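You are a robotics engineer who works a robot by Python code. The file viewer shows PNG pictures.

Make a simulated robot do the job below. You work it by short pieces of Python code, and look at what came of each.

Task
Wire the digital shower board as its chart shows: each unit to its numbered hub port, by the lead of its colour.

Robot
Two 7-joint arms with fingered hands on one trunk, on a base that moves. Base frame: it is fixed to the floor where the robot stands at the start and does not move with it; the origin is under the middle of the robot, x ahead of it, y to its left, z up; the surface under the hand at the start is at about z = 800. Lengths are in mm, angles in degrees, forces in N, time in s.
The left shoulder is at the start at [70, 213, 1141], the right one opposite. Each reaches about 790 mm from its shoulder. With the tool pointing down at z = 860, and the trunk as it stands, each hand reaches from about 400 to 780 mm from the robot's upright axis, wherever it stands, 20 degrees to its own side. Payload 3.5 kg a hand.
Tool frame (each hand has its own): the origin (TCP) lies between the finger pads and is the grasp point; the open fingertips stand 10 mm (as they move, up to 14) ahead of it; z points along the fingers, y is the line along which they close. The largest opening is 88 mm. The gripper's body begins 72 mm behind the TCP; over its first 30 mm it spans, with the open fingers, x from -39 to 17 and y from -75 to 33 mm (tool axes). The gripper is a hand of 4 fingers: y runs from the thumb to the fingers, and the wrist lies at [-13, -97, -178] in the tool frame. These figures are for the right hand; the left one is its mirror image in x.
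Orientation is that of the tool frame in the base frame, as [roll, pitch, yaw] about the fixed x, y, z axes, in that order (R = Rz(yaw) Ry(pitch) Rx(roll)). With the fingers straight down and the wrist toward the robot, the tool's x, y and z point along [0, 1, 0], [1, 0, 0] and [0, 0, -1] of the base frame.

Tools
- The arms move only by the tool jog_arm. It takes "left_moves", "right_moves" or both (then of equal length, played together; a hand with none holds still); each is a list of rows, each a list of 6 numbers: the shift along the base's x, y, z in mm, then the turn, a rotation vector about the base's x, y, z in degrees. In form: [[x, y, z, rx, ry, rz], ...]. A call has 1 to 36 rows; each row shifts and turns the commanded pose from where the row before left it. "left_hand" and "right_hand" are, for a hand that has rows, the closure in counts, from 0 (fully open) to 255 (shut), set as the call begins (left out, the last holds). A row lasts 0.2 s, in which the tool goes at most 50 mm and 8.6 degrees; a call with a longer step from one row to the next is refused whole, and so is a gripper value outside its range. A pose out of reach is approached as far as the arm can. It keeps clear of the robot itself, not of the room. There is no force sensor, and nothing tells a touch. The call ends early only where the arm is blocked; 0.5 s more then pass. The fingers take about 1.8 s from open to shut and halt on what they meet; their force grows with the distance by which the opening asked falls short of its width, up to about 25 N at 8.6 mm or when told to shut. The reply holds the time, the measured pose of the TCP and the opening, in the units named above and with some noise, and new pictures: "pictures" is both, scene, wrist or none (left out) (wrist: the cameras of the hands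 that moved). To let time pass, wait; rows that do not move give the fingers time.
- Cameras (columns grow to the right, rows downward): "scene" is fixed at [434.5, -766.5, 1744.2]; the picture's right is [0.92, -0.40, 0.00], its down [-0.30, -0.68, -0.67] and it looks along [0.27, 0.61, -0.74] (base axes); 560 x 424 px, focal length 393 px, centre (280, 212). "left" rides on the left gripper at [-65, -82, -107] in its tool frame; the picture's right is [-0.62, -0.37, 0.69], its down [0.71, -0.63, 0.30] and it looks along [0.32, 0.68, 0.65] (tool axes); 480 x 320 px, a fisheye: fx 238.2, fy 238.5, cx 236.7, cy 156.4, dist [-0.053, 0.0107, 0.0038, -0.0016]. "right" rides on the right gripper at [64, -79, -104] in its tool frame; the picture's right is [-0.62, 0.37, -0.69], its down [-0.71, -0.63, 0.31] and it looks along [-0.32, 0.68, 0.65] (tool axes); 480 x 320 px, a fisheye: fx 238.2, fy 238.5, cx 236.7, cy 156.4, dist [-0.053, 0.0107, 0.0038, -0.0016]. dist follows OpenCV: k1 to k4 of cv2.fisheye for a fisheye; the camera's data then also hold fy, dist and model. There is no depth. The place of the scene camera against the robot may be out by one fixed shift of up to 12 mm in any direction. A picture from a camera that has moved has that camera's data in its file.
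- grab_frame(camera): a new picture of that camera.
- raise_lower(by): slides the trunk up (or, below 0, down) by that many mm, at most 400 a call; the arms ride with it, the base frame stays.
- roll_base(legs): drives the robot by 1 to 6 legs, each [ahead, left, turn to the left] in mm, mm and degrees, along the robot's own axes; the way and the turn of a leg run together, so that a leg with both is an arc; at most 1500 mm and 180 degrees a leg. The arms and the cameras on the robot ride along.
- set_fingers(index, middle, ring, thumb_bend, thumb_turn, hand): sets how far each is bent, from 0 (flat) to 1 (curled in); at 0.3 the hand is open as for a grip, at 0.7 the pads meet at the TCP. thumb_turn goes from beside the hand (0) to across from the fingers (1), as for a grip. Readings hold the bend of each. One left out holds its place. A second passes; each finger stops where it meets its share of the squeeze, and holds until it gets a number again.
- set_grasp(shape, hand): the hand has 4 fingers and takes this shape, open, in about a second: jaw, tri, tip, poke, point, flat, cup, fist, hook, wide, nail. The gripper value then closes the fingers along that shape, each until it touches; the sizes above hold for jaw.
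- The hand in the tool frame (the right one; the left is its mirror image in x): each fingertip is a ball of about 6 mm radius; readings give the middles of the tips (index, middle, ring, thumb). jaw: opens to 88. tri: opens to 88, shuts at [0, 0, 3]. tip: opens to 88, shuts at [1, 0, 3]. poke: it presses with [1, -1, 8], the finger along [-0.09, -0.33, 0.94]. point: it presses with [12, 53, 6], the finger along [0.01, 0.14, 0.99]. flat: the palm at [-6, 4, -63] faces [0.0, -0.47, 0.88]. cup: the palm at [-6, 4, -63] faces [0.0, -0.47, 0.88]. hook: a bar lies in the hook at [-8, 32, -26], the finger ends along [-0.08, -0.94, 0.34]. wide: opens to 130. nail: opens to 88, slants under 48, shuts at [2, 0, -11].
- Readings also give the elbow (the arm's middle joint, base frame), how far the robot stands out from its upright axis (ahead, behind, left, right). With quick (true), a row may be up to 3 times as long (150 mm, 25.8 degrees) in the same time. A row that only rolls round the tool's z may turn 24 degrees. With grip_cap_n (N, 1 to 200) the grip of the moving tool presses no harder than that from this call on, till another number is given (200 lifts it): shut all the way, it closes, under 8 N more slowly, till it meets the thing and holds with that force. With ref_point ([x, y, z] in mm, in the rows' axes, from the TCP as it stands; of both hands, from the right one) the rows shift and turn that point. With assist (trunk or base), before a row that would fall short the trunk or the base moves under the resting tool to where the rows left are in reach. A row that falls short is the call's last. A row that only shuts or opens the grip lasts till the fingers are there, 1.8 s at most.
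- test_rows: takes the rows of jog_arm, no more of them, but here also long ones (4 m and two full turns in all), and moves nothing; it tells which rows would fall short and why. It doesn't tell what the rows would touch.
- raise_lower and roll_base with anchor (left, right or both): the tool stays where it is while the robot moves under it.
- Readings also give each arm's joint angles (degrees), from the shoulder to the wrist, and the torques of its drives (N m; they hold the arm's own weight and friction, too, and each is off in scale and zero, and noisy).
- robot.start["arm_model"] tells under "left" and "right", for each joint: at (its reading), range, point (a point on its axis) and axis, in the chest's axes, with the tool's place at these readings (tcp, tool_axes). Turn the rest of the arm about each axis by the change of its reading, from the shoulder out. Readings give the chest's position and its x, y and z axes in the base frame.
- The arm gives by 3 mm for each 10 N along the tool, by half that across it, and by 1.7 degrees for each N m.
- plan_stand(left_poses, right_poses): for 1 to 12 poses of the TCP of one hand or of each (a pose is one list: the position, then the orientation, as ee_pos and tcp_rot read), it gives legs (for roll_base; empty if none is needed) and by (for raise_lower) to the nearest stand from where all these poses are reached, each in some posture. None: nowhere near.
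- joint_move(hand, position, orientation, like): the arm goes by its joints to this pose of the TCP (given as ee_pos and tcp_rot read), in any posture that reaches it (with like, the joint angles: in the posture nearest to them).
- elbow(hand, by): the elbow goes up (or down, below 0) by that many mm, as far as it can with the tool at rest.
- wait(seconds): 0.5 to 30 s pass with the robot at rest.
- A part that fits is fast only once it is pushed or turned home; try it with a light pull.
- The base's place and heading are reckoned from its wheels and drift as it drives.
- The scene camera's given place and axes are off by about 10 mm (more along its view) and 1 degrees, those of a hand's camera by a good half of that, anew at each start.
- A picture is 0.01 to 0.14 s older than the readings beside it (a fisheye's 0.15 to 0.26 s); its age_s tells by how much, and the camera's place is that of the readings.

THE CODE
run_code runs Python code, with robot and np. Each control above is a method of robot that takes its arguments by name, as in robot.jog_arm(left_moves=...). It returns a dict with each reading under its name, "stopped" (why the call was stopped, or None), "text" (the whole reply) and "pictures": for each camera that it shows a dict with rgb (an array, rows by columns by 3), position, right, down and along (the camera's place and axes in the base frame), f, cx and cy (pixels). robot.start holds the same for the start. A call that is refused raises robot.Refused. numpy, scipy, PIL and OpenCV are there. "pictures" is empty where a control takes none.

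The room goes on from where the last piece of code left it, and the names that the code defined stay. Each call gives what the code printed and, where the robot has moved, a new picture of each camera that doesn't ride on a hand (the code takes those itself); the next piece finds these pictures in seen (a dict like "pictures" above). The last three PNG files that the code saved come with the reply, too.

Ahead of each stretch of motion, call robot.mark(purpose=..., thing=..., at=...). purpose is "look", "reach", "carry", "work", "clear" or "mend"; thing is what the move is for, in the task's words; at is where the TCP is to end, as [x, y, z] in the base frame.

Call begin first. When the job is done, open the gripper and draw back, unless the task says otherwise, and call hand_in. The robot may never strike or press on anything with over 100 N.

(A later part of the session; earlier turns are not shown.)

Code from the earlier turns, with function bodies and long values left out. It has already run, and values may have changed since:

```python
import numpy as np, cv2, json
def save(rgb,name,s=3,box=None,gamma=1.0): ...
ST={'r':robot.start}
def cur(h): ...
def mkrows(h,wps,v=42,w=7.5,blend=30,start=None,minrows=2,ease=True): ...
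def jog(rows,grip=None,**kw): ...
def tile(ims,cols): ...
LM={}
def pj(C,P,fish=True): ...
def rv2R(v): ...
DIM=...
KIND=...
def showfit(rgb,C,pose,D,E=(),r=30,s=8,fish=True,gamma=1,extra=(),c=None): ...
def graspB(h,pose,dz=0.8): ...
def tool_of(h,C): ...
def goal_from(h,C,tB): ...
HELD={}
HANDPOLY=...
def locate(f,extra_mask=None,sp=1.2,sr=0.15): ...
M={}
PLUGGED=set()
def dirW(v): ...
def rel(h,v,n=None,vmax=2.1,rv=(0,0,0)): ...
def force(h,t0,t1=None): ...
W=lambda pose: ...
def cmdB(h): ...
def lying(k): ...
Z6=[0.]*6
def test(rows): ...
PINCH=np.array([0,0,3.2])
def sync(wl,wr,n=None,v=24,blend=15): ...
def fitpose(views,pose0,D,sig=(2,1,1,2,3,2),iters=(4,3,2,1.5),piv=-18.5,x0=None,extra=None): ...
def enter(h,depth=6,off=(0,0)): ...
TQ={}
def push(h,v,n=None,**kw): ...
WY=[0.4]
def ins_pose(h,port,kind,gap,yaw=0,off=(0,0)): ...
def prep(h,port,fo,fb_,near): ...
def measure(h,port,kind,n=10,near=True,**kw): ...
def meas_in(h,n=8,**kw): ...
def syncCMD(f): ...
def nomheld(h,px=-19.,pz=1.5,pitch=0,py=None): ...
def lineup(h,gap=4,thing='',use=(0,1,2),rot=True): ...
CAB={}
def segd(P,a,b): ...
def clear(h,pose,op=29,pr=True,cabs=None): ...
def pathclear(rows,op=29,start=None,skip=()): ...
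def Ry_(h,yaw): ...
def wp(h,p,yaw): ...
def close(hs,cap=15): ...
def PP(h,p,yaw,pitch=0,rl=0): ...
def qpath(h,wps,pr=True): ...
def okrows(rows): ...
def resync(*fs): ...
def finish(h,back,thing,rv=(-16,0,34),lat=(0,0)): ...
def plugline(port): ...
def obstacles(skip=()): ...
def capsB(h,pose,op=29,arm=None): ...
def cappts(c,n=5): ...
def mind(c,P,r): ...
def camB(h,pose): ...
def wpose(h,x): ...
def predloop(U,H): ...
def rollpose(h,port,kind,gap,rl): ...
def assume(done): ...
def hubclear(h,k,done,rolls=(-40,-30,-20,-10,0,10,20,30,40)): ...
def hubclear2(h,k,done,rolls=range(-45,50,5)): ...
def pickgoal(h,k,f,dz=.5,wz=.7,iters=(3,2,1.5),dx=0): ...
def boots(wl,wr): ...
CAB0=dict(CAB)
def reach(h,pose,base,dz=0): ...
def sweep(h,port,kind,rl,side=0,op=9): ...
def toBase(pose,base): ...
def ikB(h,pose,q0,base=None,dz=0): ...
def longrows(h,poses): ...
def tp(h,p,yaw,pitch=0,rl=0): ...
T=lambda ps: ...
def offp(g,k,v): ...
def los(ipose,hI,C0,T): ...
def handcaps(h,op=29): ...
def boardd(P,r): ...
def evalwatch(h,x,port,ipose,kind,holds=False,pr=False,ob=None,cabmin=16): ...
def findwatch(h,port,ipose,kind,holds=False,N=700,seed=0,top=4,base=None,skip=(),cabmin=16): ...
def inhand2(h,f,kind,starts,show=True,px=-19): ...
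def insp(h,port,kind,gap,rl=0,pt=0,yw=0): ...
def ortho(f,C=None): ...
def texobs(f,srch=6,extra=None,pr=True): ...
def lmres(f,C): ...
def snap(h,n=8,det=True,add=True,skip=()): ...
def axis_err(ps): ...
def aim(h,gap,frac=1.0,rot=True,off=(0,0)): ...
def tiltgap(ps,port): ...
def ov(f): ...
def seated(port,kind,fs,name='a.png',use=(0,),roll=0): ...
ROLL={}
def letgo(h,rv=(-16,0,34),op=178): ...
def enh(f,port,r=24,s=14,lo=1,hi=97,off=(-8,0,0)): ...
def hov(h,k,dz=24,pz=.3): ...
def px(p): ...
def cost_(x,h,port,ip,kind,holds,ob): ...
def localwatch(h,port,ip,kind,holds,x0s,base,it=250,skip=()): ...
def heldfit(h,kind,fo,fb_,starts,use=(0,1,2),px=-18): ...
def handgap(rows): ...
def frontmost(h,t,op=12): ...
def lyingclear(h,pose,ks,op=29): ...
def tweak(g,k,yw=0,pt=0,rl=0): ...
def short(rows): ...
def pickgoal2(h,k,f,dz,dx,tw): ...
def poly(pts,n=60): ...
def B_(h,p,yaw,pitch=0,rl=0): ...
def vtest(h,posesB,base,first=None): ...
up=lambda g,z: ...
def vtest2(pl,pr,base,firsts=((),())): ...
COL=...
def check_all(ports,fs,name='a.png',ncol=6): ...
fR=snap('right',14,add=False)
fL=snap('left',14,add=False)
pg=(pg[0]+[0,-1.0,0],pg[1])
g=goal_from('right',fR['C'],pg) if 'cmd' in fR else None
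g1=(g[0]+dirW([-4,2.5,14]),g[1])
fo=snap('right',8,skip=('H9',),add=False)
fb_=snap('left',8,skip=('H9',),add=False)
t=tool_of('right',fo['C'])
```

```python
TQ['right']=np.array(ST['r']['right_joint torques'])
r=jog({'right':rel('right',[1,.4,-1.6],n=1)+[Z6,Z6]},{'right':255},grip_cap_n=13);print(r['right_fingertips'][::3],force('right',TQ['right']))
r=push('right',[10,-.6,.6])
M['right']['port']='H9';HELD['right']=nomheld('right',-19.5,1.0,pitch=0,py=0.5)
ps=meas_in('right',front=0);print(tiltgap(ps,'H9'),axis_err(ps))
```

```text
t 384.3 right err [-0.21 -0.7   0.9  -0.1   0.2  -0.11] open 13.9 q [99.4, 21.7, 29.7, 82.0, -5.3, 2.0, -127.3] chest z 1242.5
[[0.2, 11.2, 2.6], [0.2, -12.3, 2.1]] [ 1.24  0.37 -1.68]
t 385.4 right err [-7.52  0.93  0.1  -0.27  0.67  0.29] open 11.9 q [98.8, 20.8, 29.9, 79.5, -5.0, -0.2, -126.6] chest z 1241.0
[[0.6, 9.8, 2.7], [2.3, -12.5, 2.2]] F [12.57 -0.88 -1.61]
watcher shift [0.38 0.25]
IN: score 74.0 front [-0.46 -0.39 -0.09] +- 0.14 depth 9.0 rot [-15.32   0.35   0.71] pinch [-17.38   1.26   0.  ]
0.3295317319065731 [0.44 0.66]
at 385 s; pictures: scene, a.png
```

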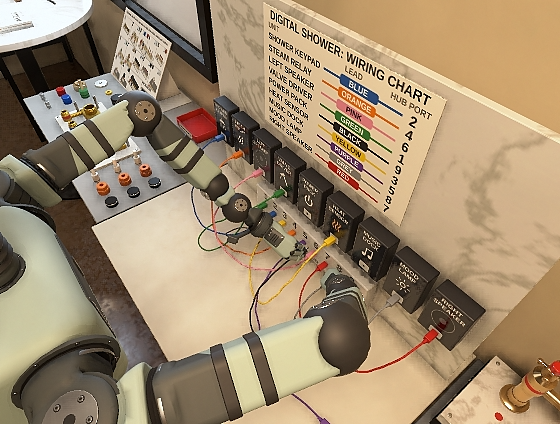

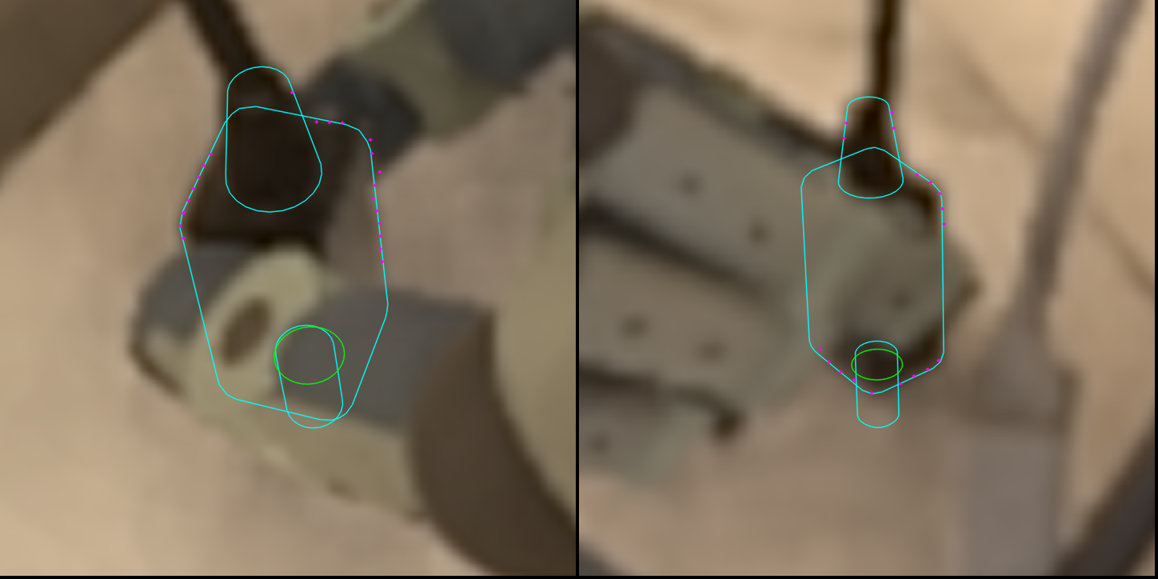

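```python
r=push('right',[3.5,-.4,.4],n=2)
ps=meas_in('right',front=0,name='b.png');print(tiltgap(ps,'H9'),axis_err(ps))
robot.mark(purpose='work',thing='light pull on the black lead in hub port 9',at=[float(v) for v in cur('right')[0]])
r=push('right',[-12.2,1.5,-.8],n=5)
ps=meas_in('right',front=0);print(tiltgap(ps,'H9'),axis_err(ps))
```

```text
t 386.1 right err [-10.82   1.4   -0.    -0.19   0.91   0.31] open 12.0 q [98.5, 20.5, 29.9, 78.7, -4.9, -0.9, -126.3] chest z 1243.2
[[0.6, 9.8, 2.7], [2.3, -12.5, 2.2]] F [16.06 -1.69 -1.15]
watcher shift [0.58 0.27]
IN: score 75.0 front [ 0.11  0.   -0.08] +- 0.14 depth 9.6 rot [-15.29  -0.67  -0.7 ] pinch [-16.72   1.     0.34]
-0.2632396320282264 [-0.76 -0.6 ]
t 387.6 right err [ 0.12  1.55  0.6   0.01  0.14 -0.05] open 13.1 q [99.2, 21.8, 30.8, 81.4, -4.3, 1.5, -127.5] chest z 1239.6
[[2.0, 9.3, 2.5], [0.6, -12.4, 1.7]] F [ 2.54 -0.78 -1.69]
watcher shift [-0.48 -0.24]
IN: score 70.0 front [-0.46 -0.02 -0.04] +- 0.18 depth 9.0 rot [-19.34  -0.72   0.11] pinch [-17.38   1.42  -0.27]
0.3619349327220806 [-0.69  0.23]
at 388 s; pictures: scene, b.png, a.png
```

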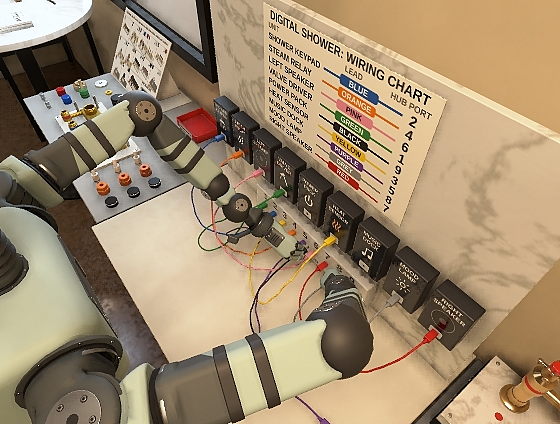

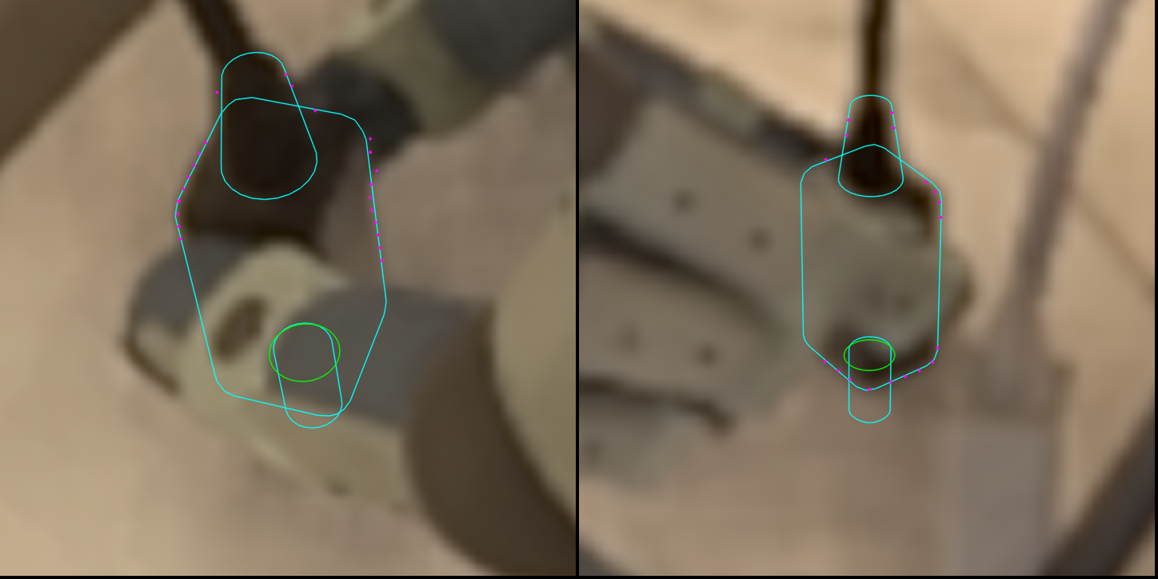

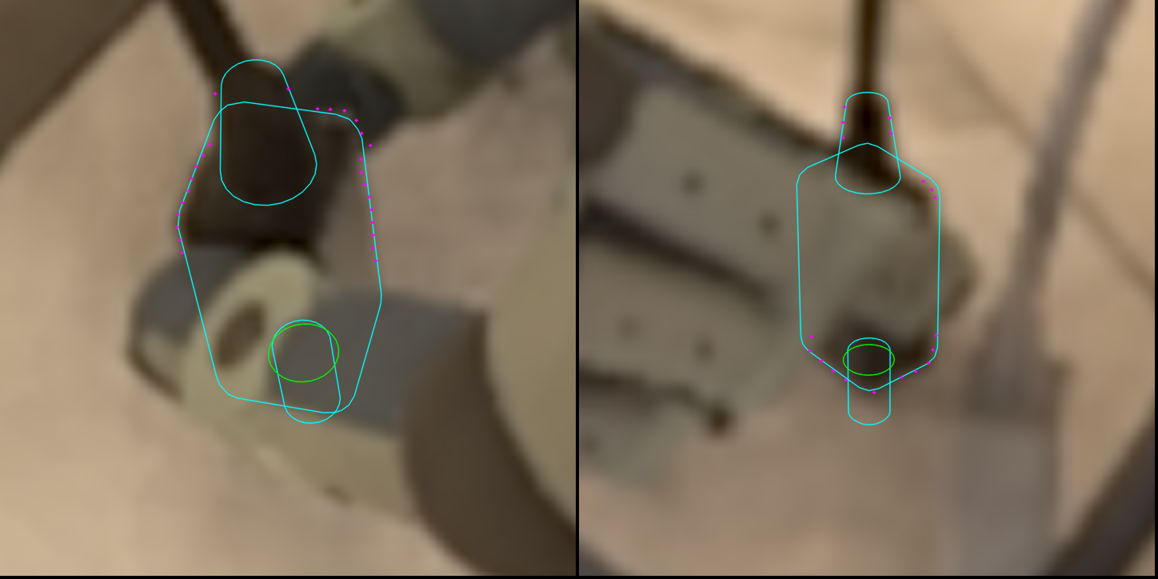

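```python
letgo('right',(-16,6,34),op=182)
fR=snap('right',14,add=False);fL=snap('left',14,add=False)
check_all(['H9','H8','H7','H6','H5'],[fR,fL],ncol=5,name='b.png')
```

```text
t 390.1 right err [ 1.02  1.08  1.    0.01  0.14 -0.05] open 24.4 q [106.1, 23.1, 30.4, 90.0, -1.8, 4.1, -125.8] chest z 1239.6
watcher shift [-0.04  0.11]
H9 front [-0.31  0.25 -0.1 ] rot [-18.82  -0.75   1.02] gap 0.11
H9 black front [-0.48  0.17  0.06] +- 0.11 rot [-19.11  -0.61   1.2 ] ['right', 'left']
H8 grey front [-0.14 -0.2   0.25] +- 0.2 rot [26.55  0.12 -0.51] ['right', 'left']
H7 red front [-0.46  0.16  0.25] +- 0.1 rot [6.14 0.24 1.02] ['right', 'left']
H6 pink front [-0.93  0.04  0.52] +- 0.12 rot [ 3.38  0.22 -0.52] ['right', 'left']
H5 purple front [-0.13  0.25  0.39] +- 0.12 rot [16.66  0.05  0.28] ['right', 'left']
at 390 s; pictures: scene, a.png, b.png
```

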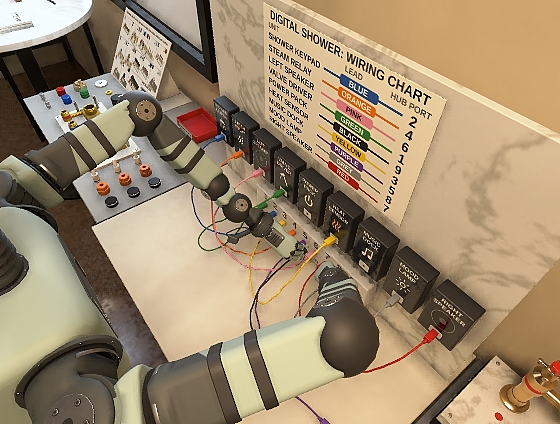

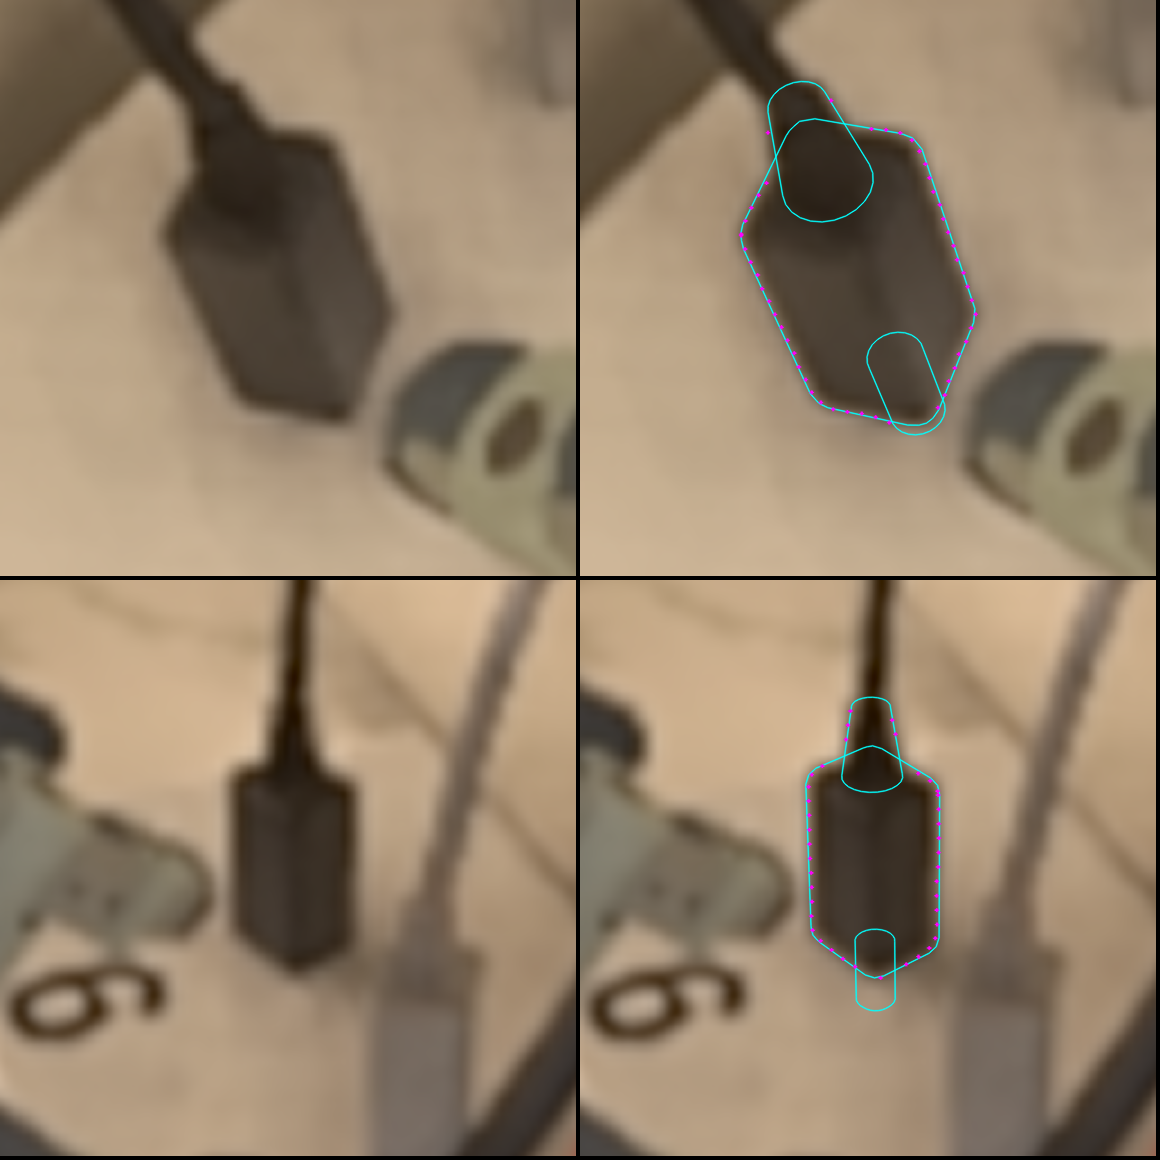

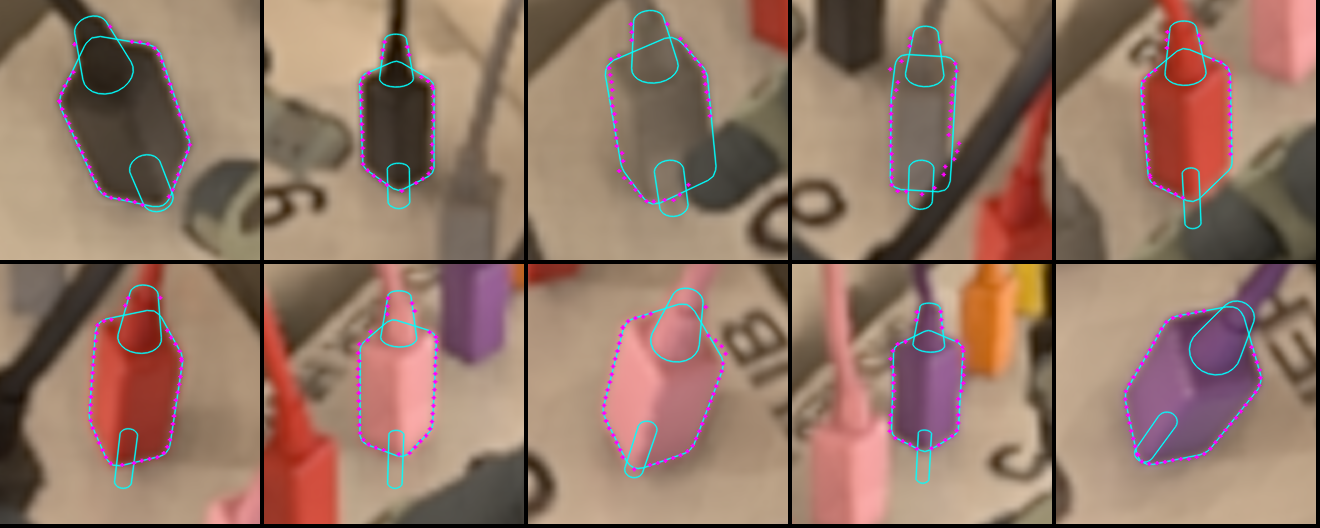

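```python
def fitseat(port,fs,wy,sig=(3,.3,.3,10,1.5,1.5),use=(0,2)):
    kind=KIND[COL[port]];D=DIM[kind];w0=WY[0];WY[0]=wy
    ps,Es,x,sd=fitpose([(f['rgb'],f['C'],HANDPOLY[f['h']],use) for f in fs],(LM[port].copy(),rv2R([ROLL.get(port,0),0,0])),D,sig=sig,iters=(3,2,1.5),piv=3);WY[0]=w0
    return ps,Es
for port in ('H5','H6','H7','H8','H9'):
    o=[]
    for wy in (.1,.4,1.):
        for fs_ in ([fR],[fL],[fR,fL]):
            ps,_=fitseat(port,fs_,wy,sig=(3,.1,.1,8,.7,.7));o.append((ps[0]-LM[port])[0])
    print(port,np.round(o,2))
ims=[]
for port in ('H5','H6','H7'):
    D=DIM['jack'];ps=(LM[port].copy(),rv2R([ROLL.get(port,6),0,0]))
    for f in (fR,fL): ims.append(showfit(f['rgb'],f['C'],ps,D,r=24,s=10,gamma=.8,c=pj(f['C'],ps[0]+[-14,0,0])))
save(tile([ims[i] for i in (0,2,4,1,3,5)],3),'a.png',1)
```

```text
H5 [-0.46  0.57 -0.16 -0.33  0.86 -0.11 -0.27  1.09 -0.06]
H6 [-0.77 -0.25 -0.81 -0.88 -0.4  -0.92 -1.71 -0.44 -1.44]
H7 [-0.79 -0.54 -0.63 -0.62 -0.27 -0.43 -0.45  0.07 -0.2 ]
H8 [ 0.18  0.31 -0.42  0.31  0.6   0.05  1.01  0.53  0.04]
H9 [-0.38 -0.2  -0.39 -0.14 -0.3  -0.46 -0.13 -0.3  -0.47]
at 390 s; pictures: a.png
```

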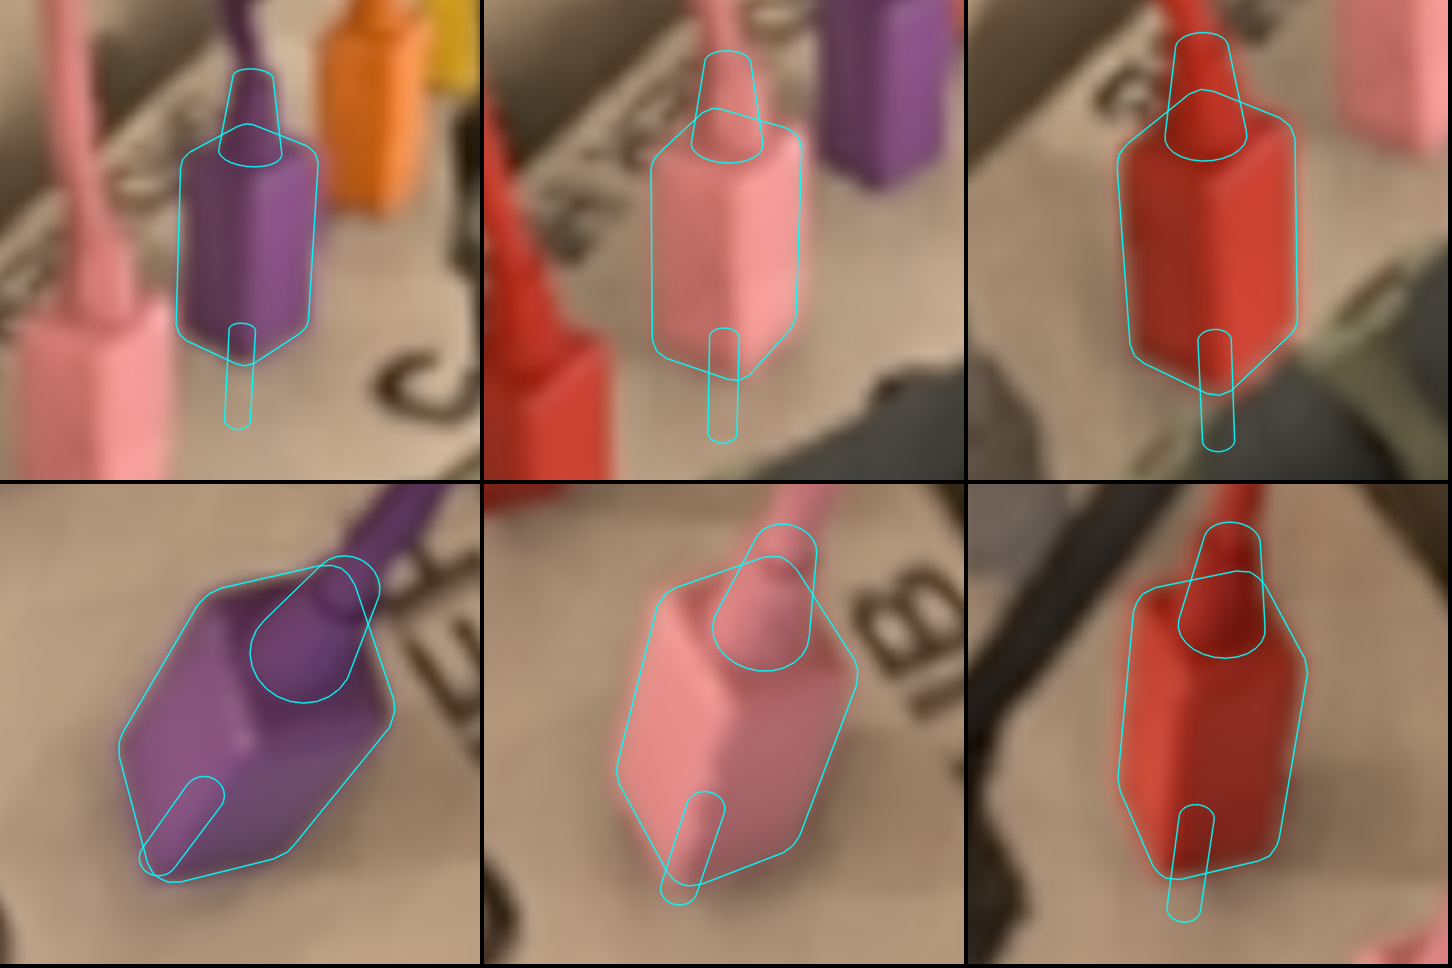

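```python
WY[0]=1.
syncCMD(fR);syncCMD(fL)
hl=heldfit('left','barrel',fL,fR,[[0,-3,0],[3,-10,6],[0,-12,0]])
HELD['left']=hl
ip=ins_pose('left','U5','barrel',4)
xs=localwatch('right','U5',ip,'barrel',False,[[-38,-125,1025,-8,0,0],[-38,-150,1010,-10,0,0],[-38,-150,975,-10,0,0]],(-638,-57),it=200)
```

```text
[0, -3, 0] 129.0 pinch [-18.39   1.39   2.37] rot [-0.37 -8.96 -0.79]
[3, -10, 6] 129.0 pinch [-18.4    1.39   2.37] rot [-0.36 -8.97 -0.76]
[0, -12, 0] 129.0 pinch [-18.4    1.39   2.37] rot [-0.42 -8.97 -0.77]
[ -36. -110. 1021.   -8.    1.    3.] cost 6.7 dist 264 az 46 el 17 | cable 17 hand 31 board 25 table 212 | img 35 los cable 45 tip 7 front 2 own 22
    margin 33
[ -38. -139. 1017.  -15.    0.   -2.] cost 7.0 dist 276 az 45 el 17 | cable 16 hand 54 board 25 table 207 | img 48 los cable 44 tip 7 front 2 own 29
    margin 31
[ -39. -140. 1017.  -14.   -2.   -3.] cost 7.1 dist 278 az 46 el 16 | cable 17 hand 54 board 26 table 207 | img 46 los cable 43 tip 7 front 2 own 27
    margin 31
at 390 s; pictures: a.png
```

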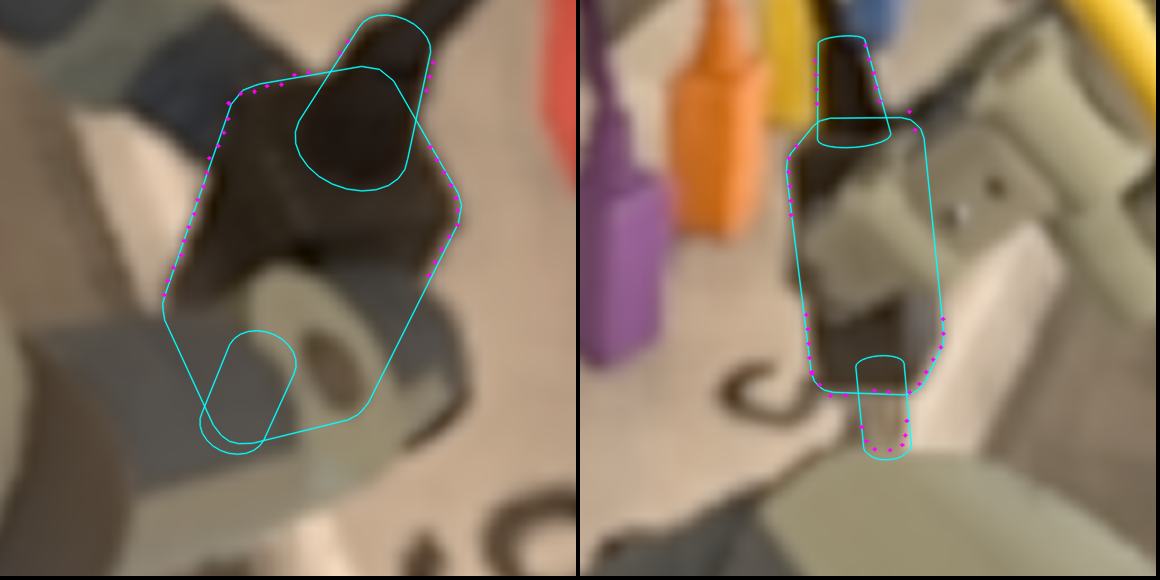

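```python
pi=ins_pose('left','U5','barrel',13);gi=W(pi)
xw=[-37,-120,1023,-9,1,1]
wl=[W(wpose('left',[-72,-25,965,-2,2,0])),W((pi[0]+[-14,-2,-2],pi[1])),gi]
wr=[W(wpose('right',[-62,-172,975,-4,0,-6])),W(wpose('right',[-52,-155,1032,-8,1,-1])),W(wpose('right',xw))]
rows=sync(wl,wr,v=24);ok=test(rows);pathclear(rows,26);g=handgap(rows)
if ok and g>20:
    robot.mark(purpose='carry',thing='black lead to the power pack',at=[float(v) for v in gi[0]])
    r=jog(rows,grip_cap_n=12);print(r['left_fingertips'][::3])
    o=measure('left','U5','barrel',near=False,use=(0,1,2),starts=((0,0),(5,0),(-5,0),(0,5),(0,-5)))
```

```text
9 rows: ['every row is in reach']
  left cables {'yellow': (0, (23, 2, [-99.0, -103.0, 962.0]))} max n -30 min z 920
  right cables {'yellow': (1, (21, 5, [-77.0, -102.0, 977.0]))} max n -26 min z 901
  hand gap 41
t 392.4 left err [-1.18 -0.7   1.35  0.3  -0.01 -0.25] open 8.8 q [116.0, 19.0, 33.5, 89.8, -2.6, -9.1, -107.7] chest z 1240.0
t 392.4 right err [-4.67 -0.17  4.8   0.28 -0.1  -0.03] open 24.4 q [119.7, 25.8, 38.0, 101.4, 4.0, 8.5, -107.8] chest z 1240.0
[[0.8, 12.4, 4.5], [0.1, -10.2, 2.6]]
  start 0 0 score 102.4 [-11.45   1.02   2.79] [ 2.43 -2.74  0.66]
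  start 5 0 score 101.8 [-11.44   1.03   2.81] [ 2.4  -2.77  0.68]
  start -5 0 score 102.5 [-11.44   0.99   2.78] [ 2.48 -2.73  0.63]
  start 0 5 score 104.2 [-11.46   1.02   2.79] [ 2.45 -2.73  0.65]
  start 0 -5 score 102.4 [-11.45   1.02   2.79] [ 2.43 -2.74  0.65]
cams [ 2.33  1.   -0.15  0.06 -0.14 -0.11] 7 95 [ 2.58 -0.96 -1.07 -0.16 -0.08 -0.06] 8 233
change [ 0.55  0.15  0.25  2.53 -2.52  1.  ] score 104.0 | TIP [-11.46   1.02   2.79] front [-20.95   0.92   2.33] rot [ 2.45 -2.73  0.65] pinch [-19.38   2.44   2.16]
at 393 s; pictures: scene, a.png
```

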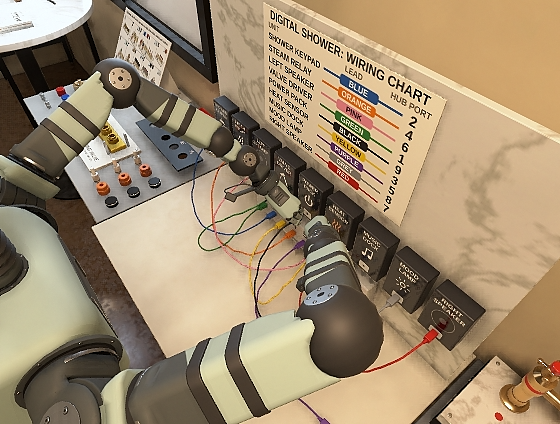

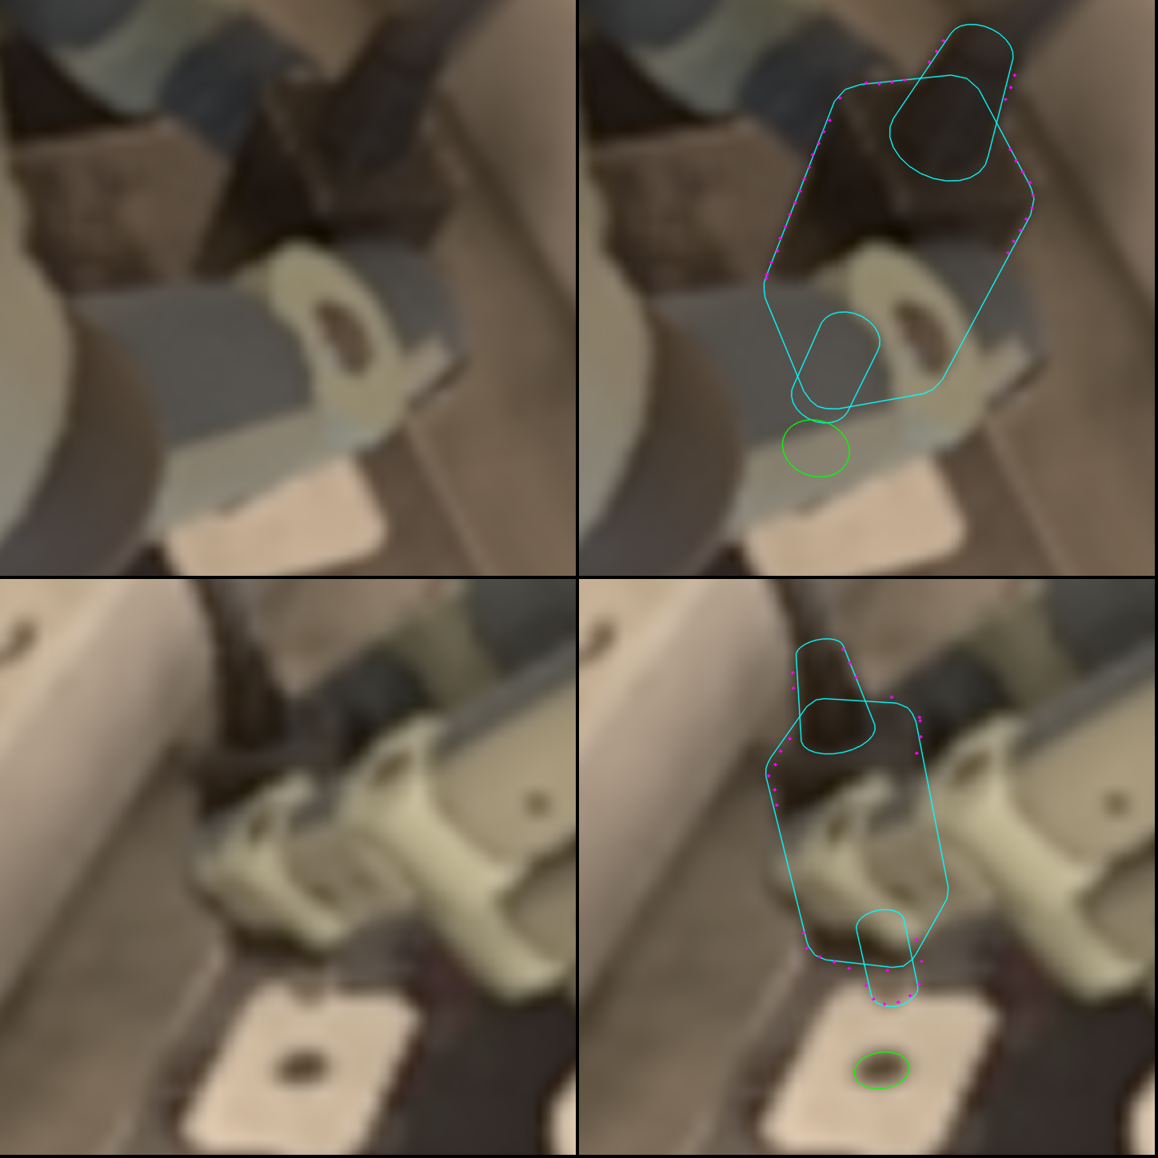

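```python
o=lineup('left',3.8,'black lead into the power pack')
print(frontmost('left',tool_of('left',M['left']['fo']['C']))[0])
```

```text
t 394.1 left err [-1.25  0.57  0.58  0.04  0.29 -0.06] open 8.8 q [114.6, 17.7, 34.0, 84.9, -2.1, -14.7, -105.7] chest z 1240.0
watcher shift [ 0.07 -0.14]
cams [ 1.53 -0.69  0.54  0.07 -0.32 -0.06] 7 94 [ 1.61 -0.97  0.99 -0.2  -0.04 -0.14] 9 218
change [ 0.   -0.18 -0.    2.19 -0.65 -0.36] score 105.0 | TIP [-4.4  -0.69  0.13] front [-13.9   -0.67   0.06] rot [ 4.48 -0.45 -0.12] pinch [-19.38   2.69   2.07]
(np.float64(-20.4), 6, [-29.0, -17.0, 1033.0], 8.2)
at 394 s; pictures: scene, a.png
```

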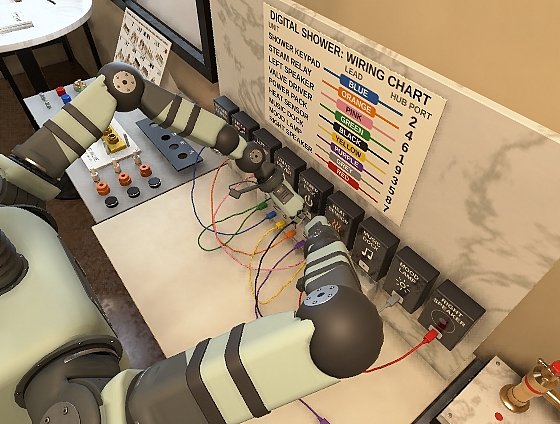

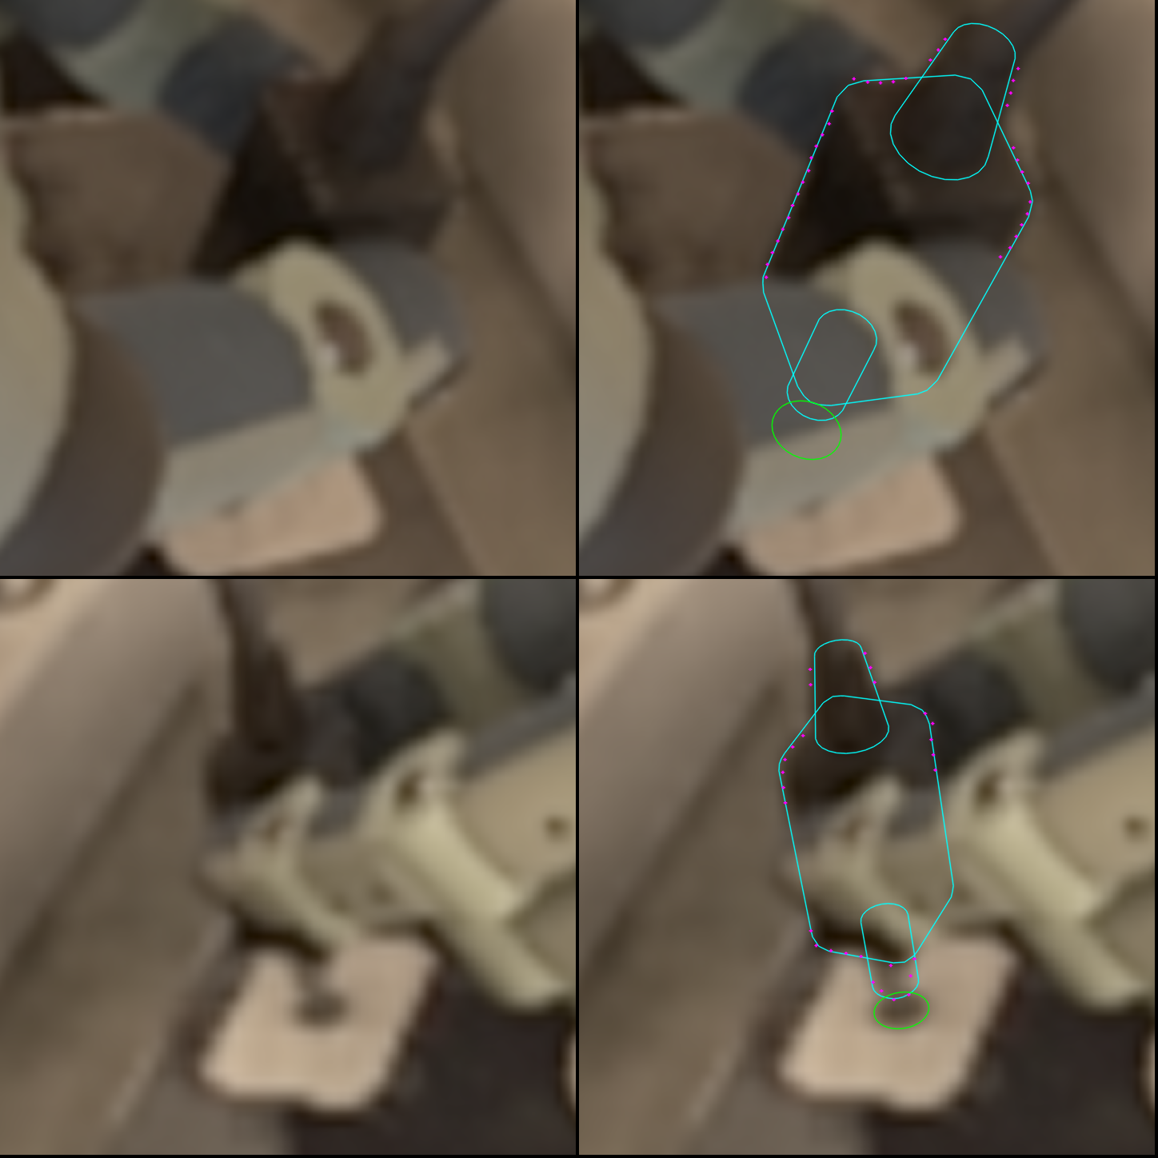

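```python
r=enter('left',6,off=(0.2,0))
ps=meas_in('left');print(tiltgap(ps,'U5'),axis_err(ps),frontmost('left',tool_of('left',M['left']['fo']['C']))[0])
```

```text
t 395.9 left err [-1.94 -0.05  1.31  0.2   0.43 -0.08] open 10.1 q [113.4, 16.9, 34.1, 81.6, -2.3, -16.9, -105.5] chest z 1241.0
[[-0.3, 11.8, 2.4], [-1.6, -9.4, 3.1]] F [ 5.04 -0.85 -1.43]
watcher shift [-0.16 -0.05]
IN: score 89.0 front [-6.27  0.21  0.13] +- 0.13 depth 3.2 rot [ 2.47 -0.1   1.05] pinch [-18.27   2.92   2.64]
6.124174966968192 [-0.13  1.05] (np.float64(-11.4), 6, [-20.0, -17.0, 1033.0], 8.2)
at 396 s; pictures: scene, a.png
```

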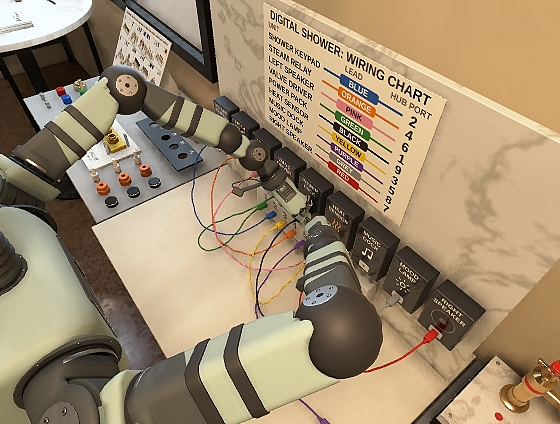

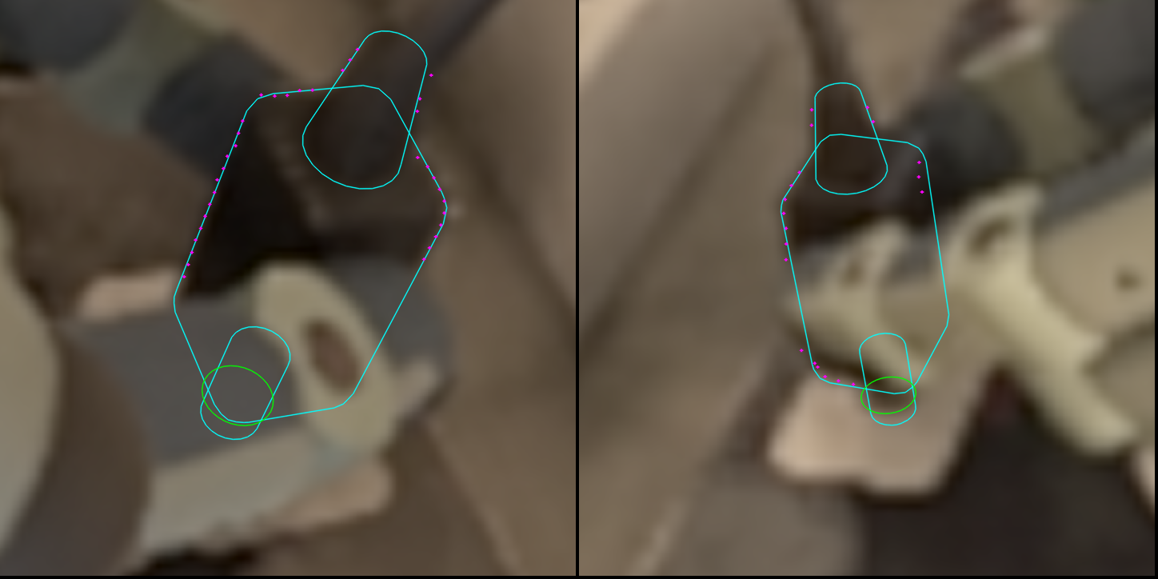

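```python
r=jog({'left':rel('left',[2.5,.8,0],n=1)+rel('left',[6,1.4,.2],n=3,rv=(0,-6.5,0))+rel('left',[5.5,1.1,.6],n=2)},grip_cap_n=13);print(r['left_fingertips'][::3],force('left',TQ['left']))
ps=meas_in('left',front=-1);print(tiltgap(ps,'U5'),axis_err(ps),frontmost('left',tool_of('left',M['left']['fo']['C']))[0])
```

```text
t 397.5 left err [-6.76 -5.07  0.41 -0.05  0.78 -0.45] open 10.4 q [112.8, 17.1, 32.9, 82.9, -5.2, -10.9, -109.3] chest z 1239.7
[[-1.4, 11.7, 2.9], [-2.3, -8.5, 1.5]] [14.6   0.44 -2.9 ]
watcher shift [-0.05 -0.02]
IN: score 89.0 front [ 0.36  0.05 -0.01] +- 0.13 depth 9.9 rot [-0.21 -1.38  0.32] pinch [-16.01   2.6    2.48]
-0.5398126887955195 [-1.38  0.32] (np.float64(-7.1), 6, [-15.0, -17.0, 1033.0], 8.2)
at 397 s; pictures: scene, a.png
```

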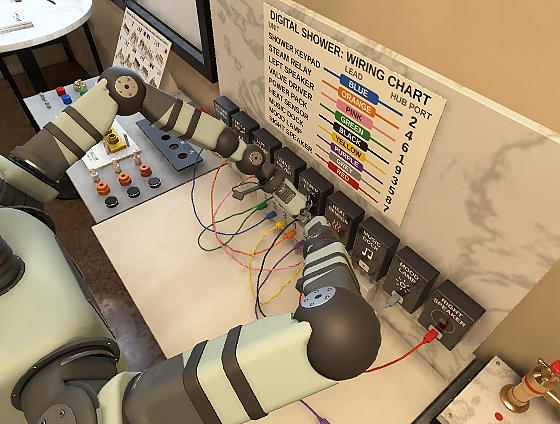

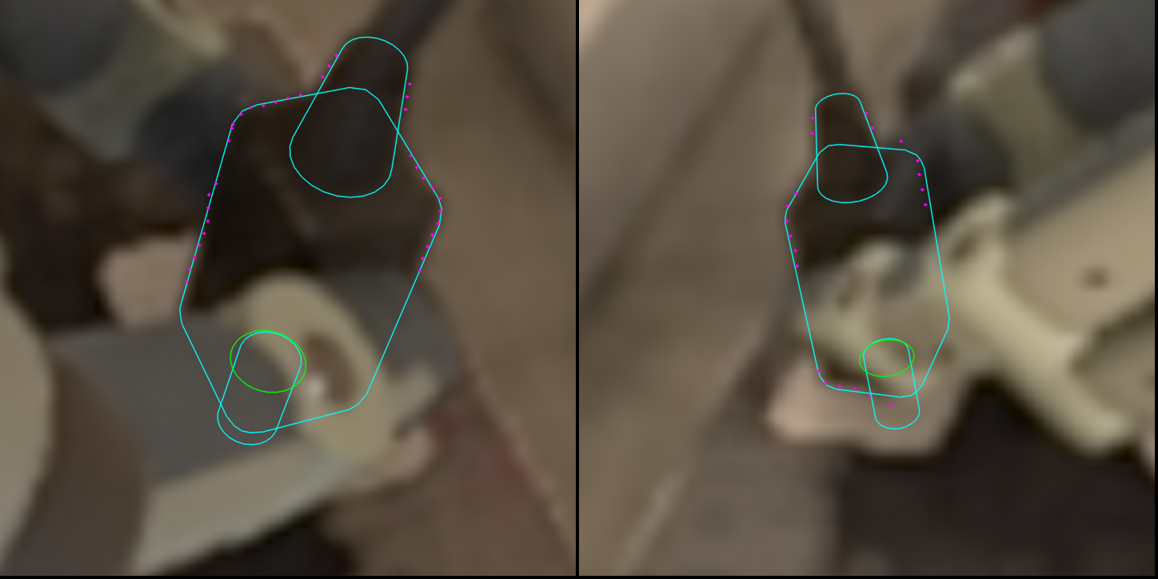

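```python
ok=finish('left',9.6,'black lead in the power pack',lat=(-3.0,0.2))
print(ok)
```

```text
t 398.6 left err [-0.19 -0.35  0.41  0.11  0.41  0.  ] open 10.5 q [113.9, 17.5, 32.8, 85.3, -4.9, -8.9, -109.2] chest z 1239.3
[[0.8, 11.9, 3.0], [0.3, -9.4, 1.1]] F [3.38 0.04 2.09]
watcher shift [ 0.16 -0.34]
IN: score 86.0 front [ 0.58 -0.04  0.34] +- 0.14 depth 10.1 rot [-0.41  0.12  1.06] pinch [-18.29   2.6    2.41]
gap -0.72
t 401.1 left err [ 0.57 -0.85  1.01  0.15  0.21  0.2 ] open 25.9 q [119.9, 20.2, 34.3, 92.1, -1.6, -8.0, -108.6] chest z 1239.9
watcher shift [-0.3  -0.21]
U5 front [ 0.18  0.05 -0.04] rot [-1.46  0.5  -0.29] gap -0.27
True
at 401 s; pictures: scene, b.png, a.png
```

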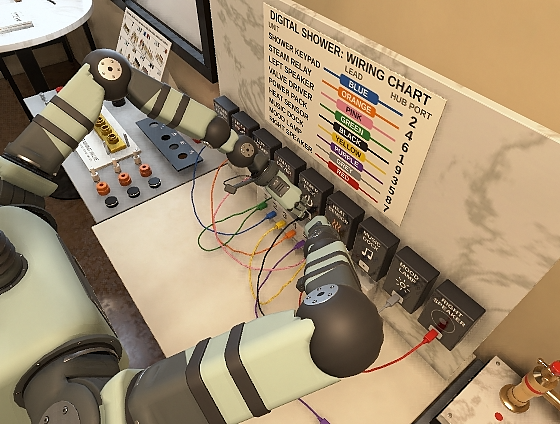

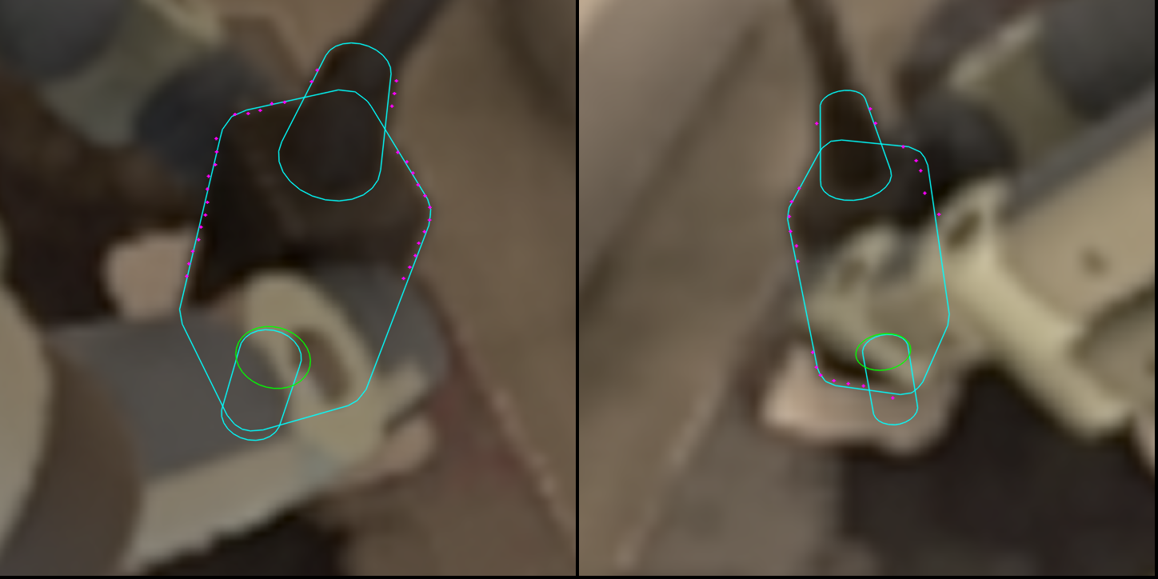

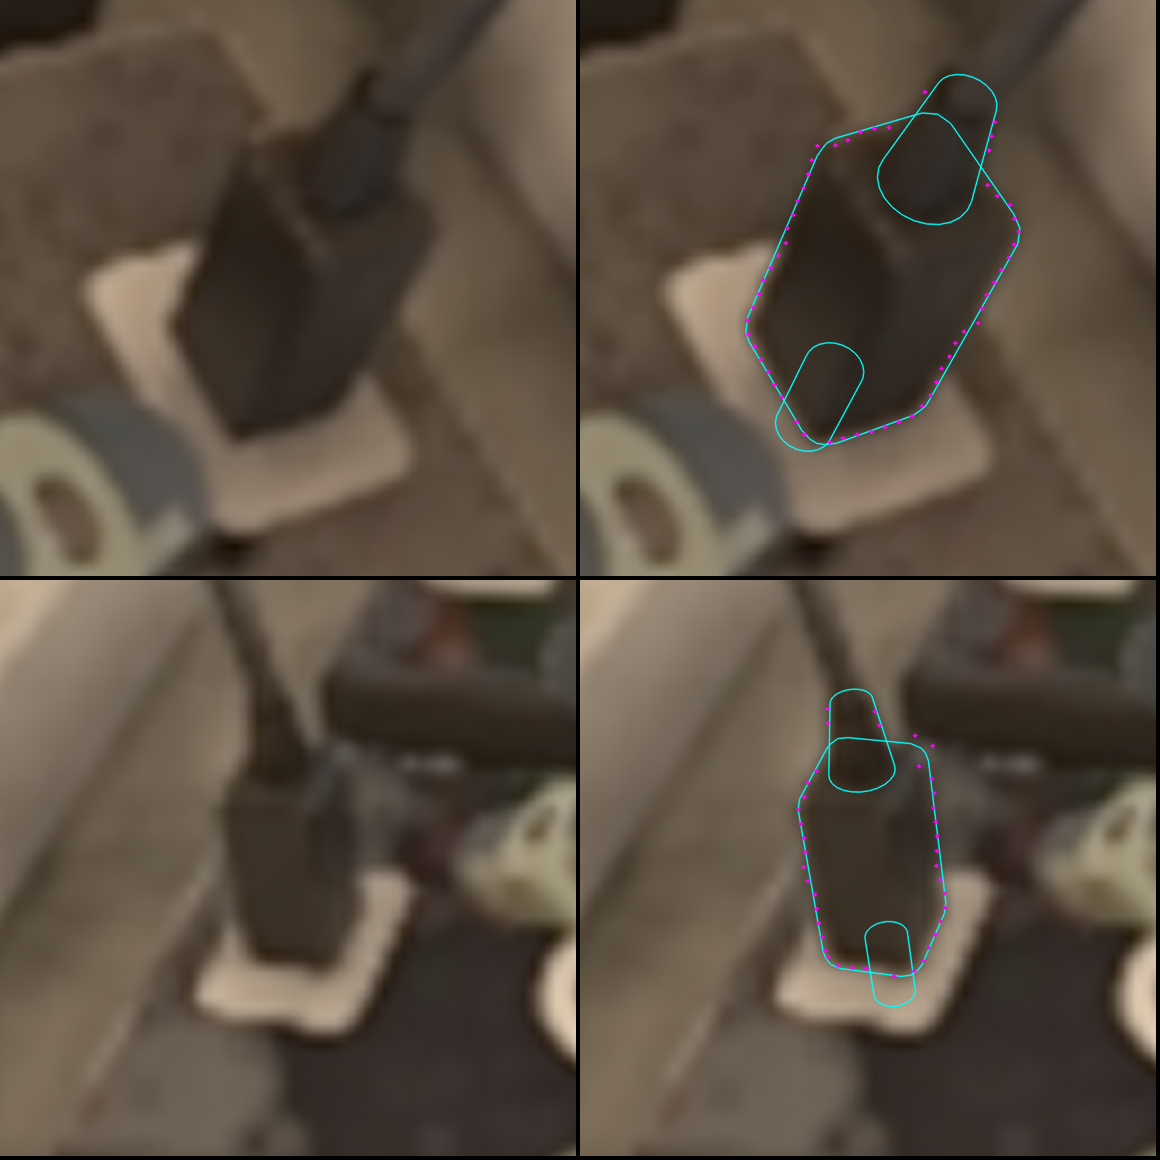

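```python
WY[0]=.4
fo,fb_=M['last'];syncCMD(fo);syncCMD(fb_)
CAB0['black']=predloop('U5','H9');CAB['black']=CAB0['black'];PL0=set(PLUGGED)
HELD['right']=nomheld('right',-19,1.6,pitch=-6)
ip=ins_pose('right','U7','jack',4)
xs=localwatch('left','U7',ip,'jack',False,[[-38,-82,1024,12,0,0]],(-638,-57),it=200)
xw=xs[0]+[-1,0,2,0,0,0]
gR=graspB('right',lying('purpleR'))
wr=[PP('right',(-120,-200,1040),-18,0,-4),PP('right',(-205,-330,960),-55,0,-6),W(up(gR,60)),W(up(gR,24))]
p0=cmdB('left')
wl=[W((p0[0]+[-6,-15,8],p0[1])),W(wpose('left',xw+[-6,20,8,-3,2,0])),W(wpose('left',xw+[0,3,1,0,0,0])),W(wpose('left',xw))]
rows=sync(wl,wr,v=40,blend=22);ok=test(rows);pathclear(rows,29);g=handgap(rows)
print(short({'right':rows['right']+mkrows('right',[W(up(gR,-2))],start=wr[-1],v=7),'left':rows['left']+[Z6]*len(mkrows('right',[W(up(gR,-2))],start=wr[-1],v=7))}))
```

```text
[ -38.  -83. 1024.   12.    0.    1.] cost 6.3 dist 251 az 44 el 19 | cable 17 hand 32 board 26 table 215 | img 41 los cable 48 tip 8 front 2 own 25
    margin 20
15 rows: ['every row is in reach']
  left cables {'yellow': (13, (25, 0, [-38.0, -100.0, 989.0]))} max n -25 min z 1015
  right cables {} max n -42 min z 822
  hand gap 49
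[]
at 401 s; pictures: scene
```

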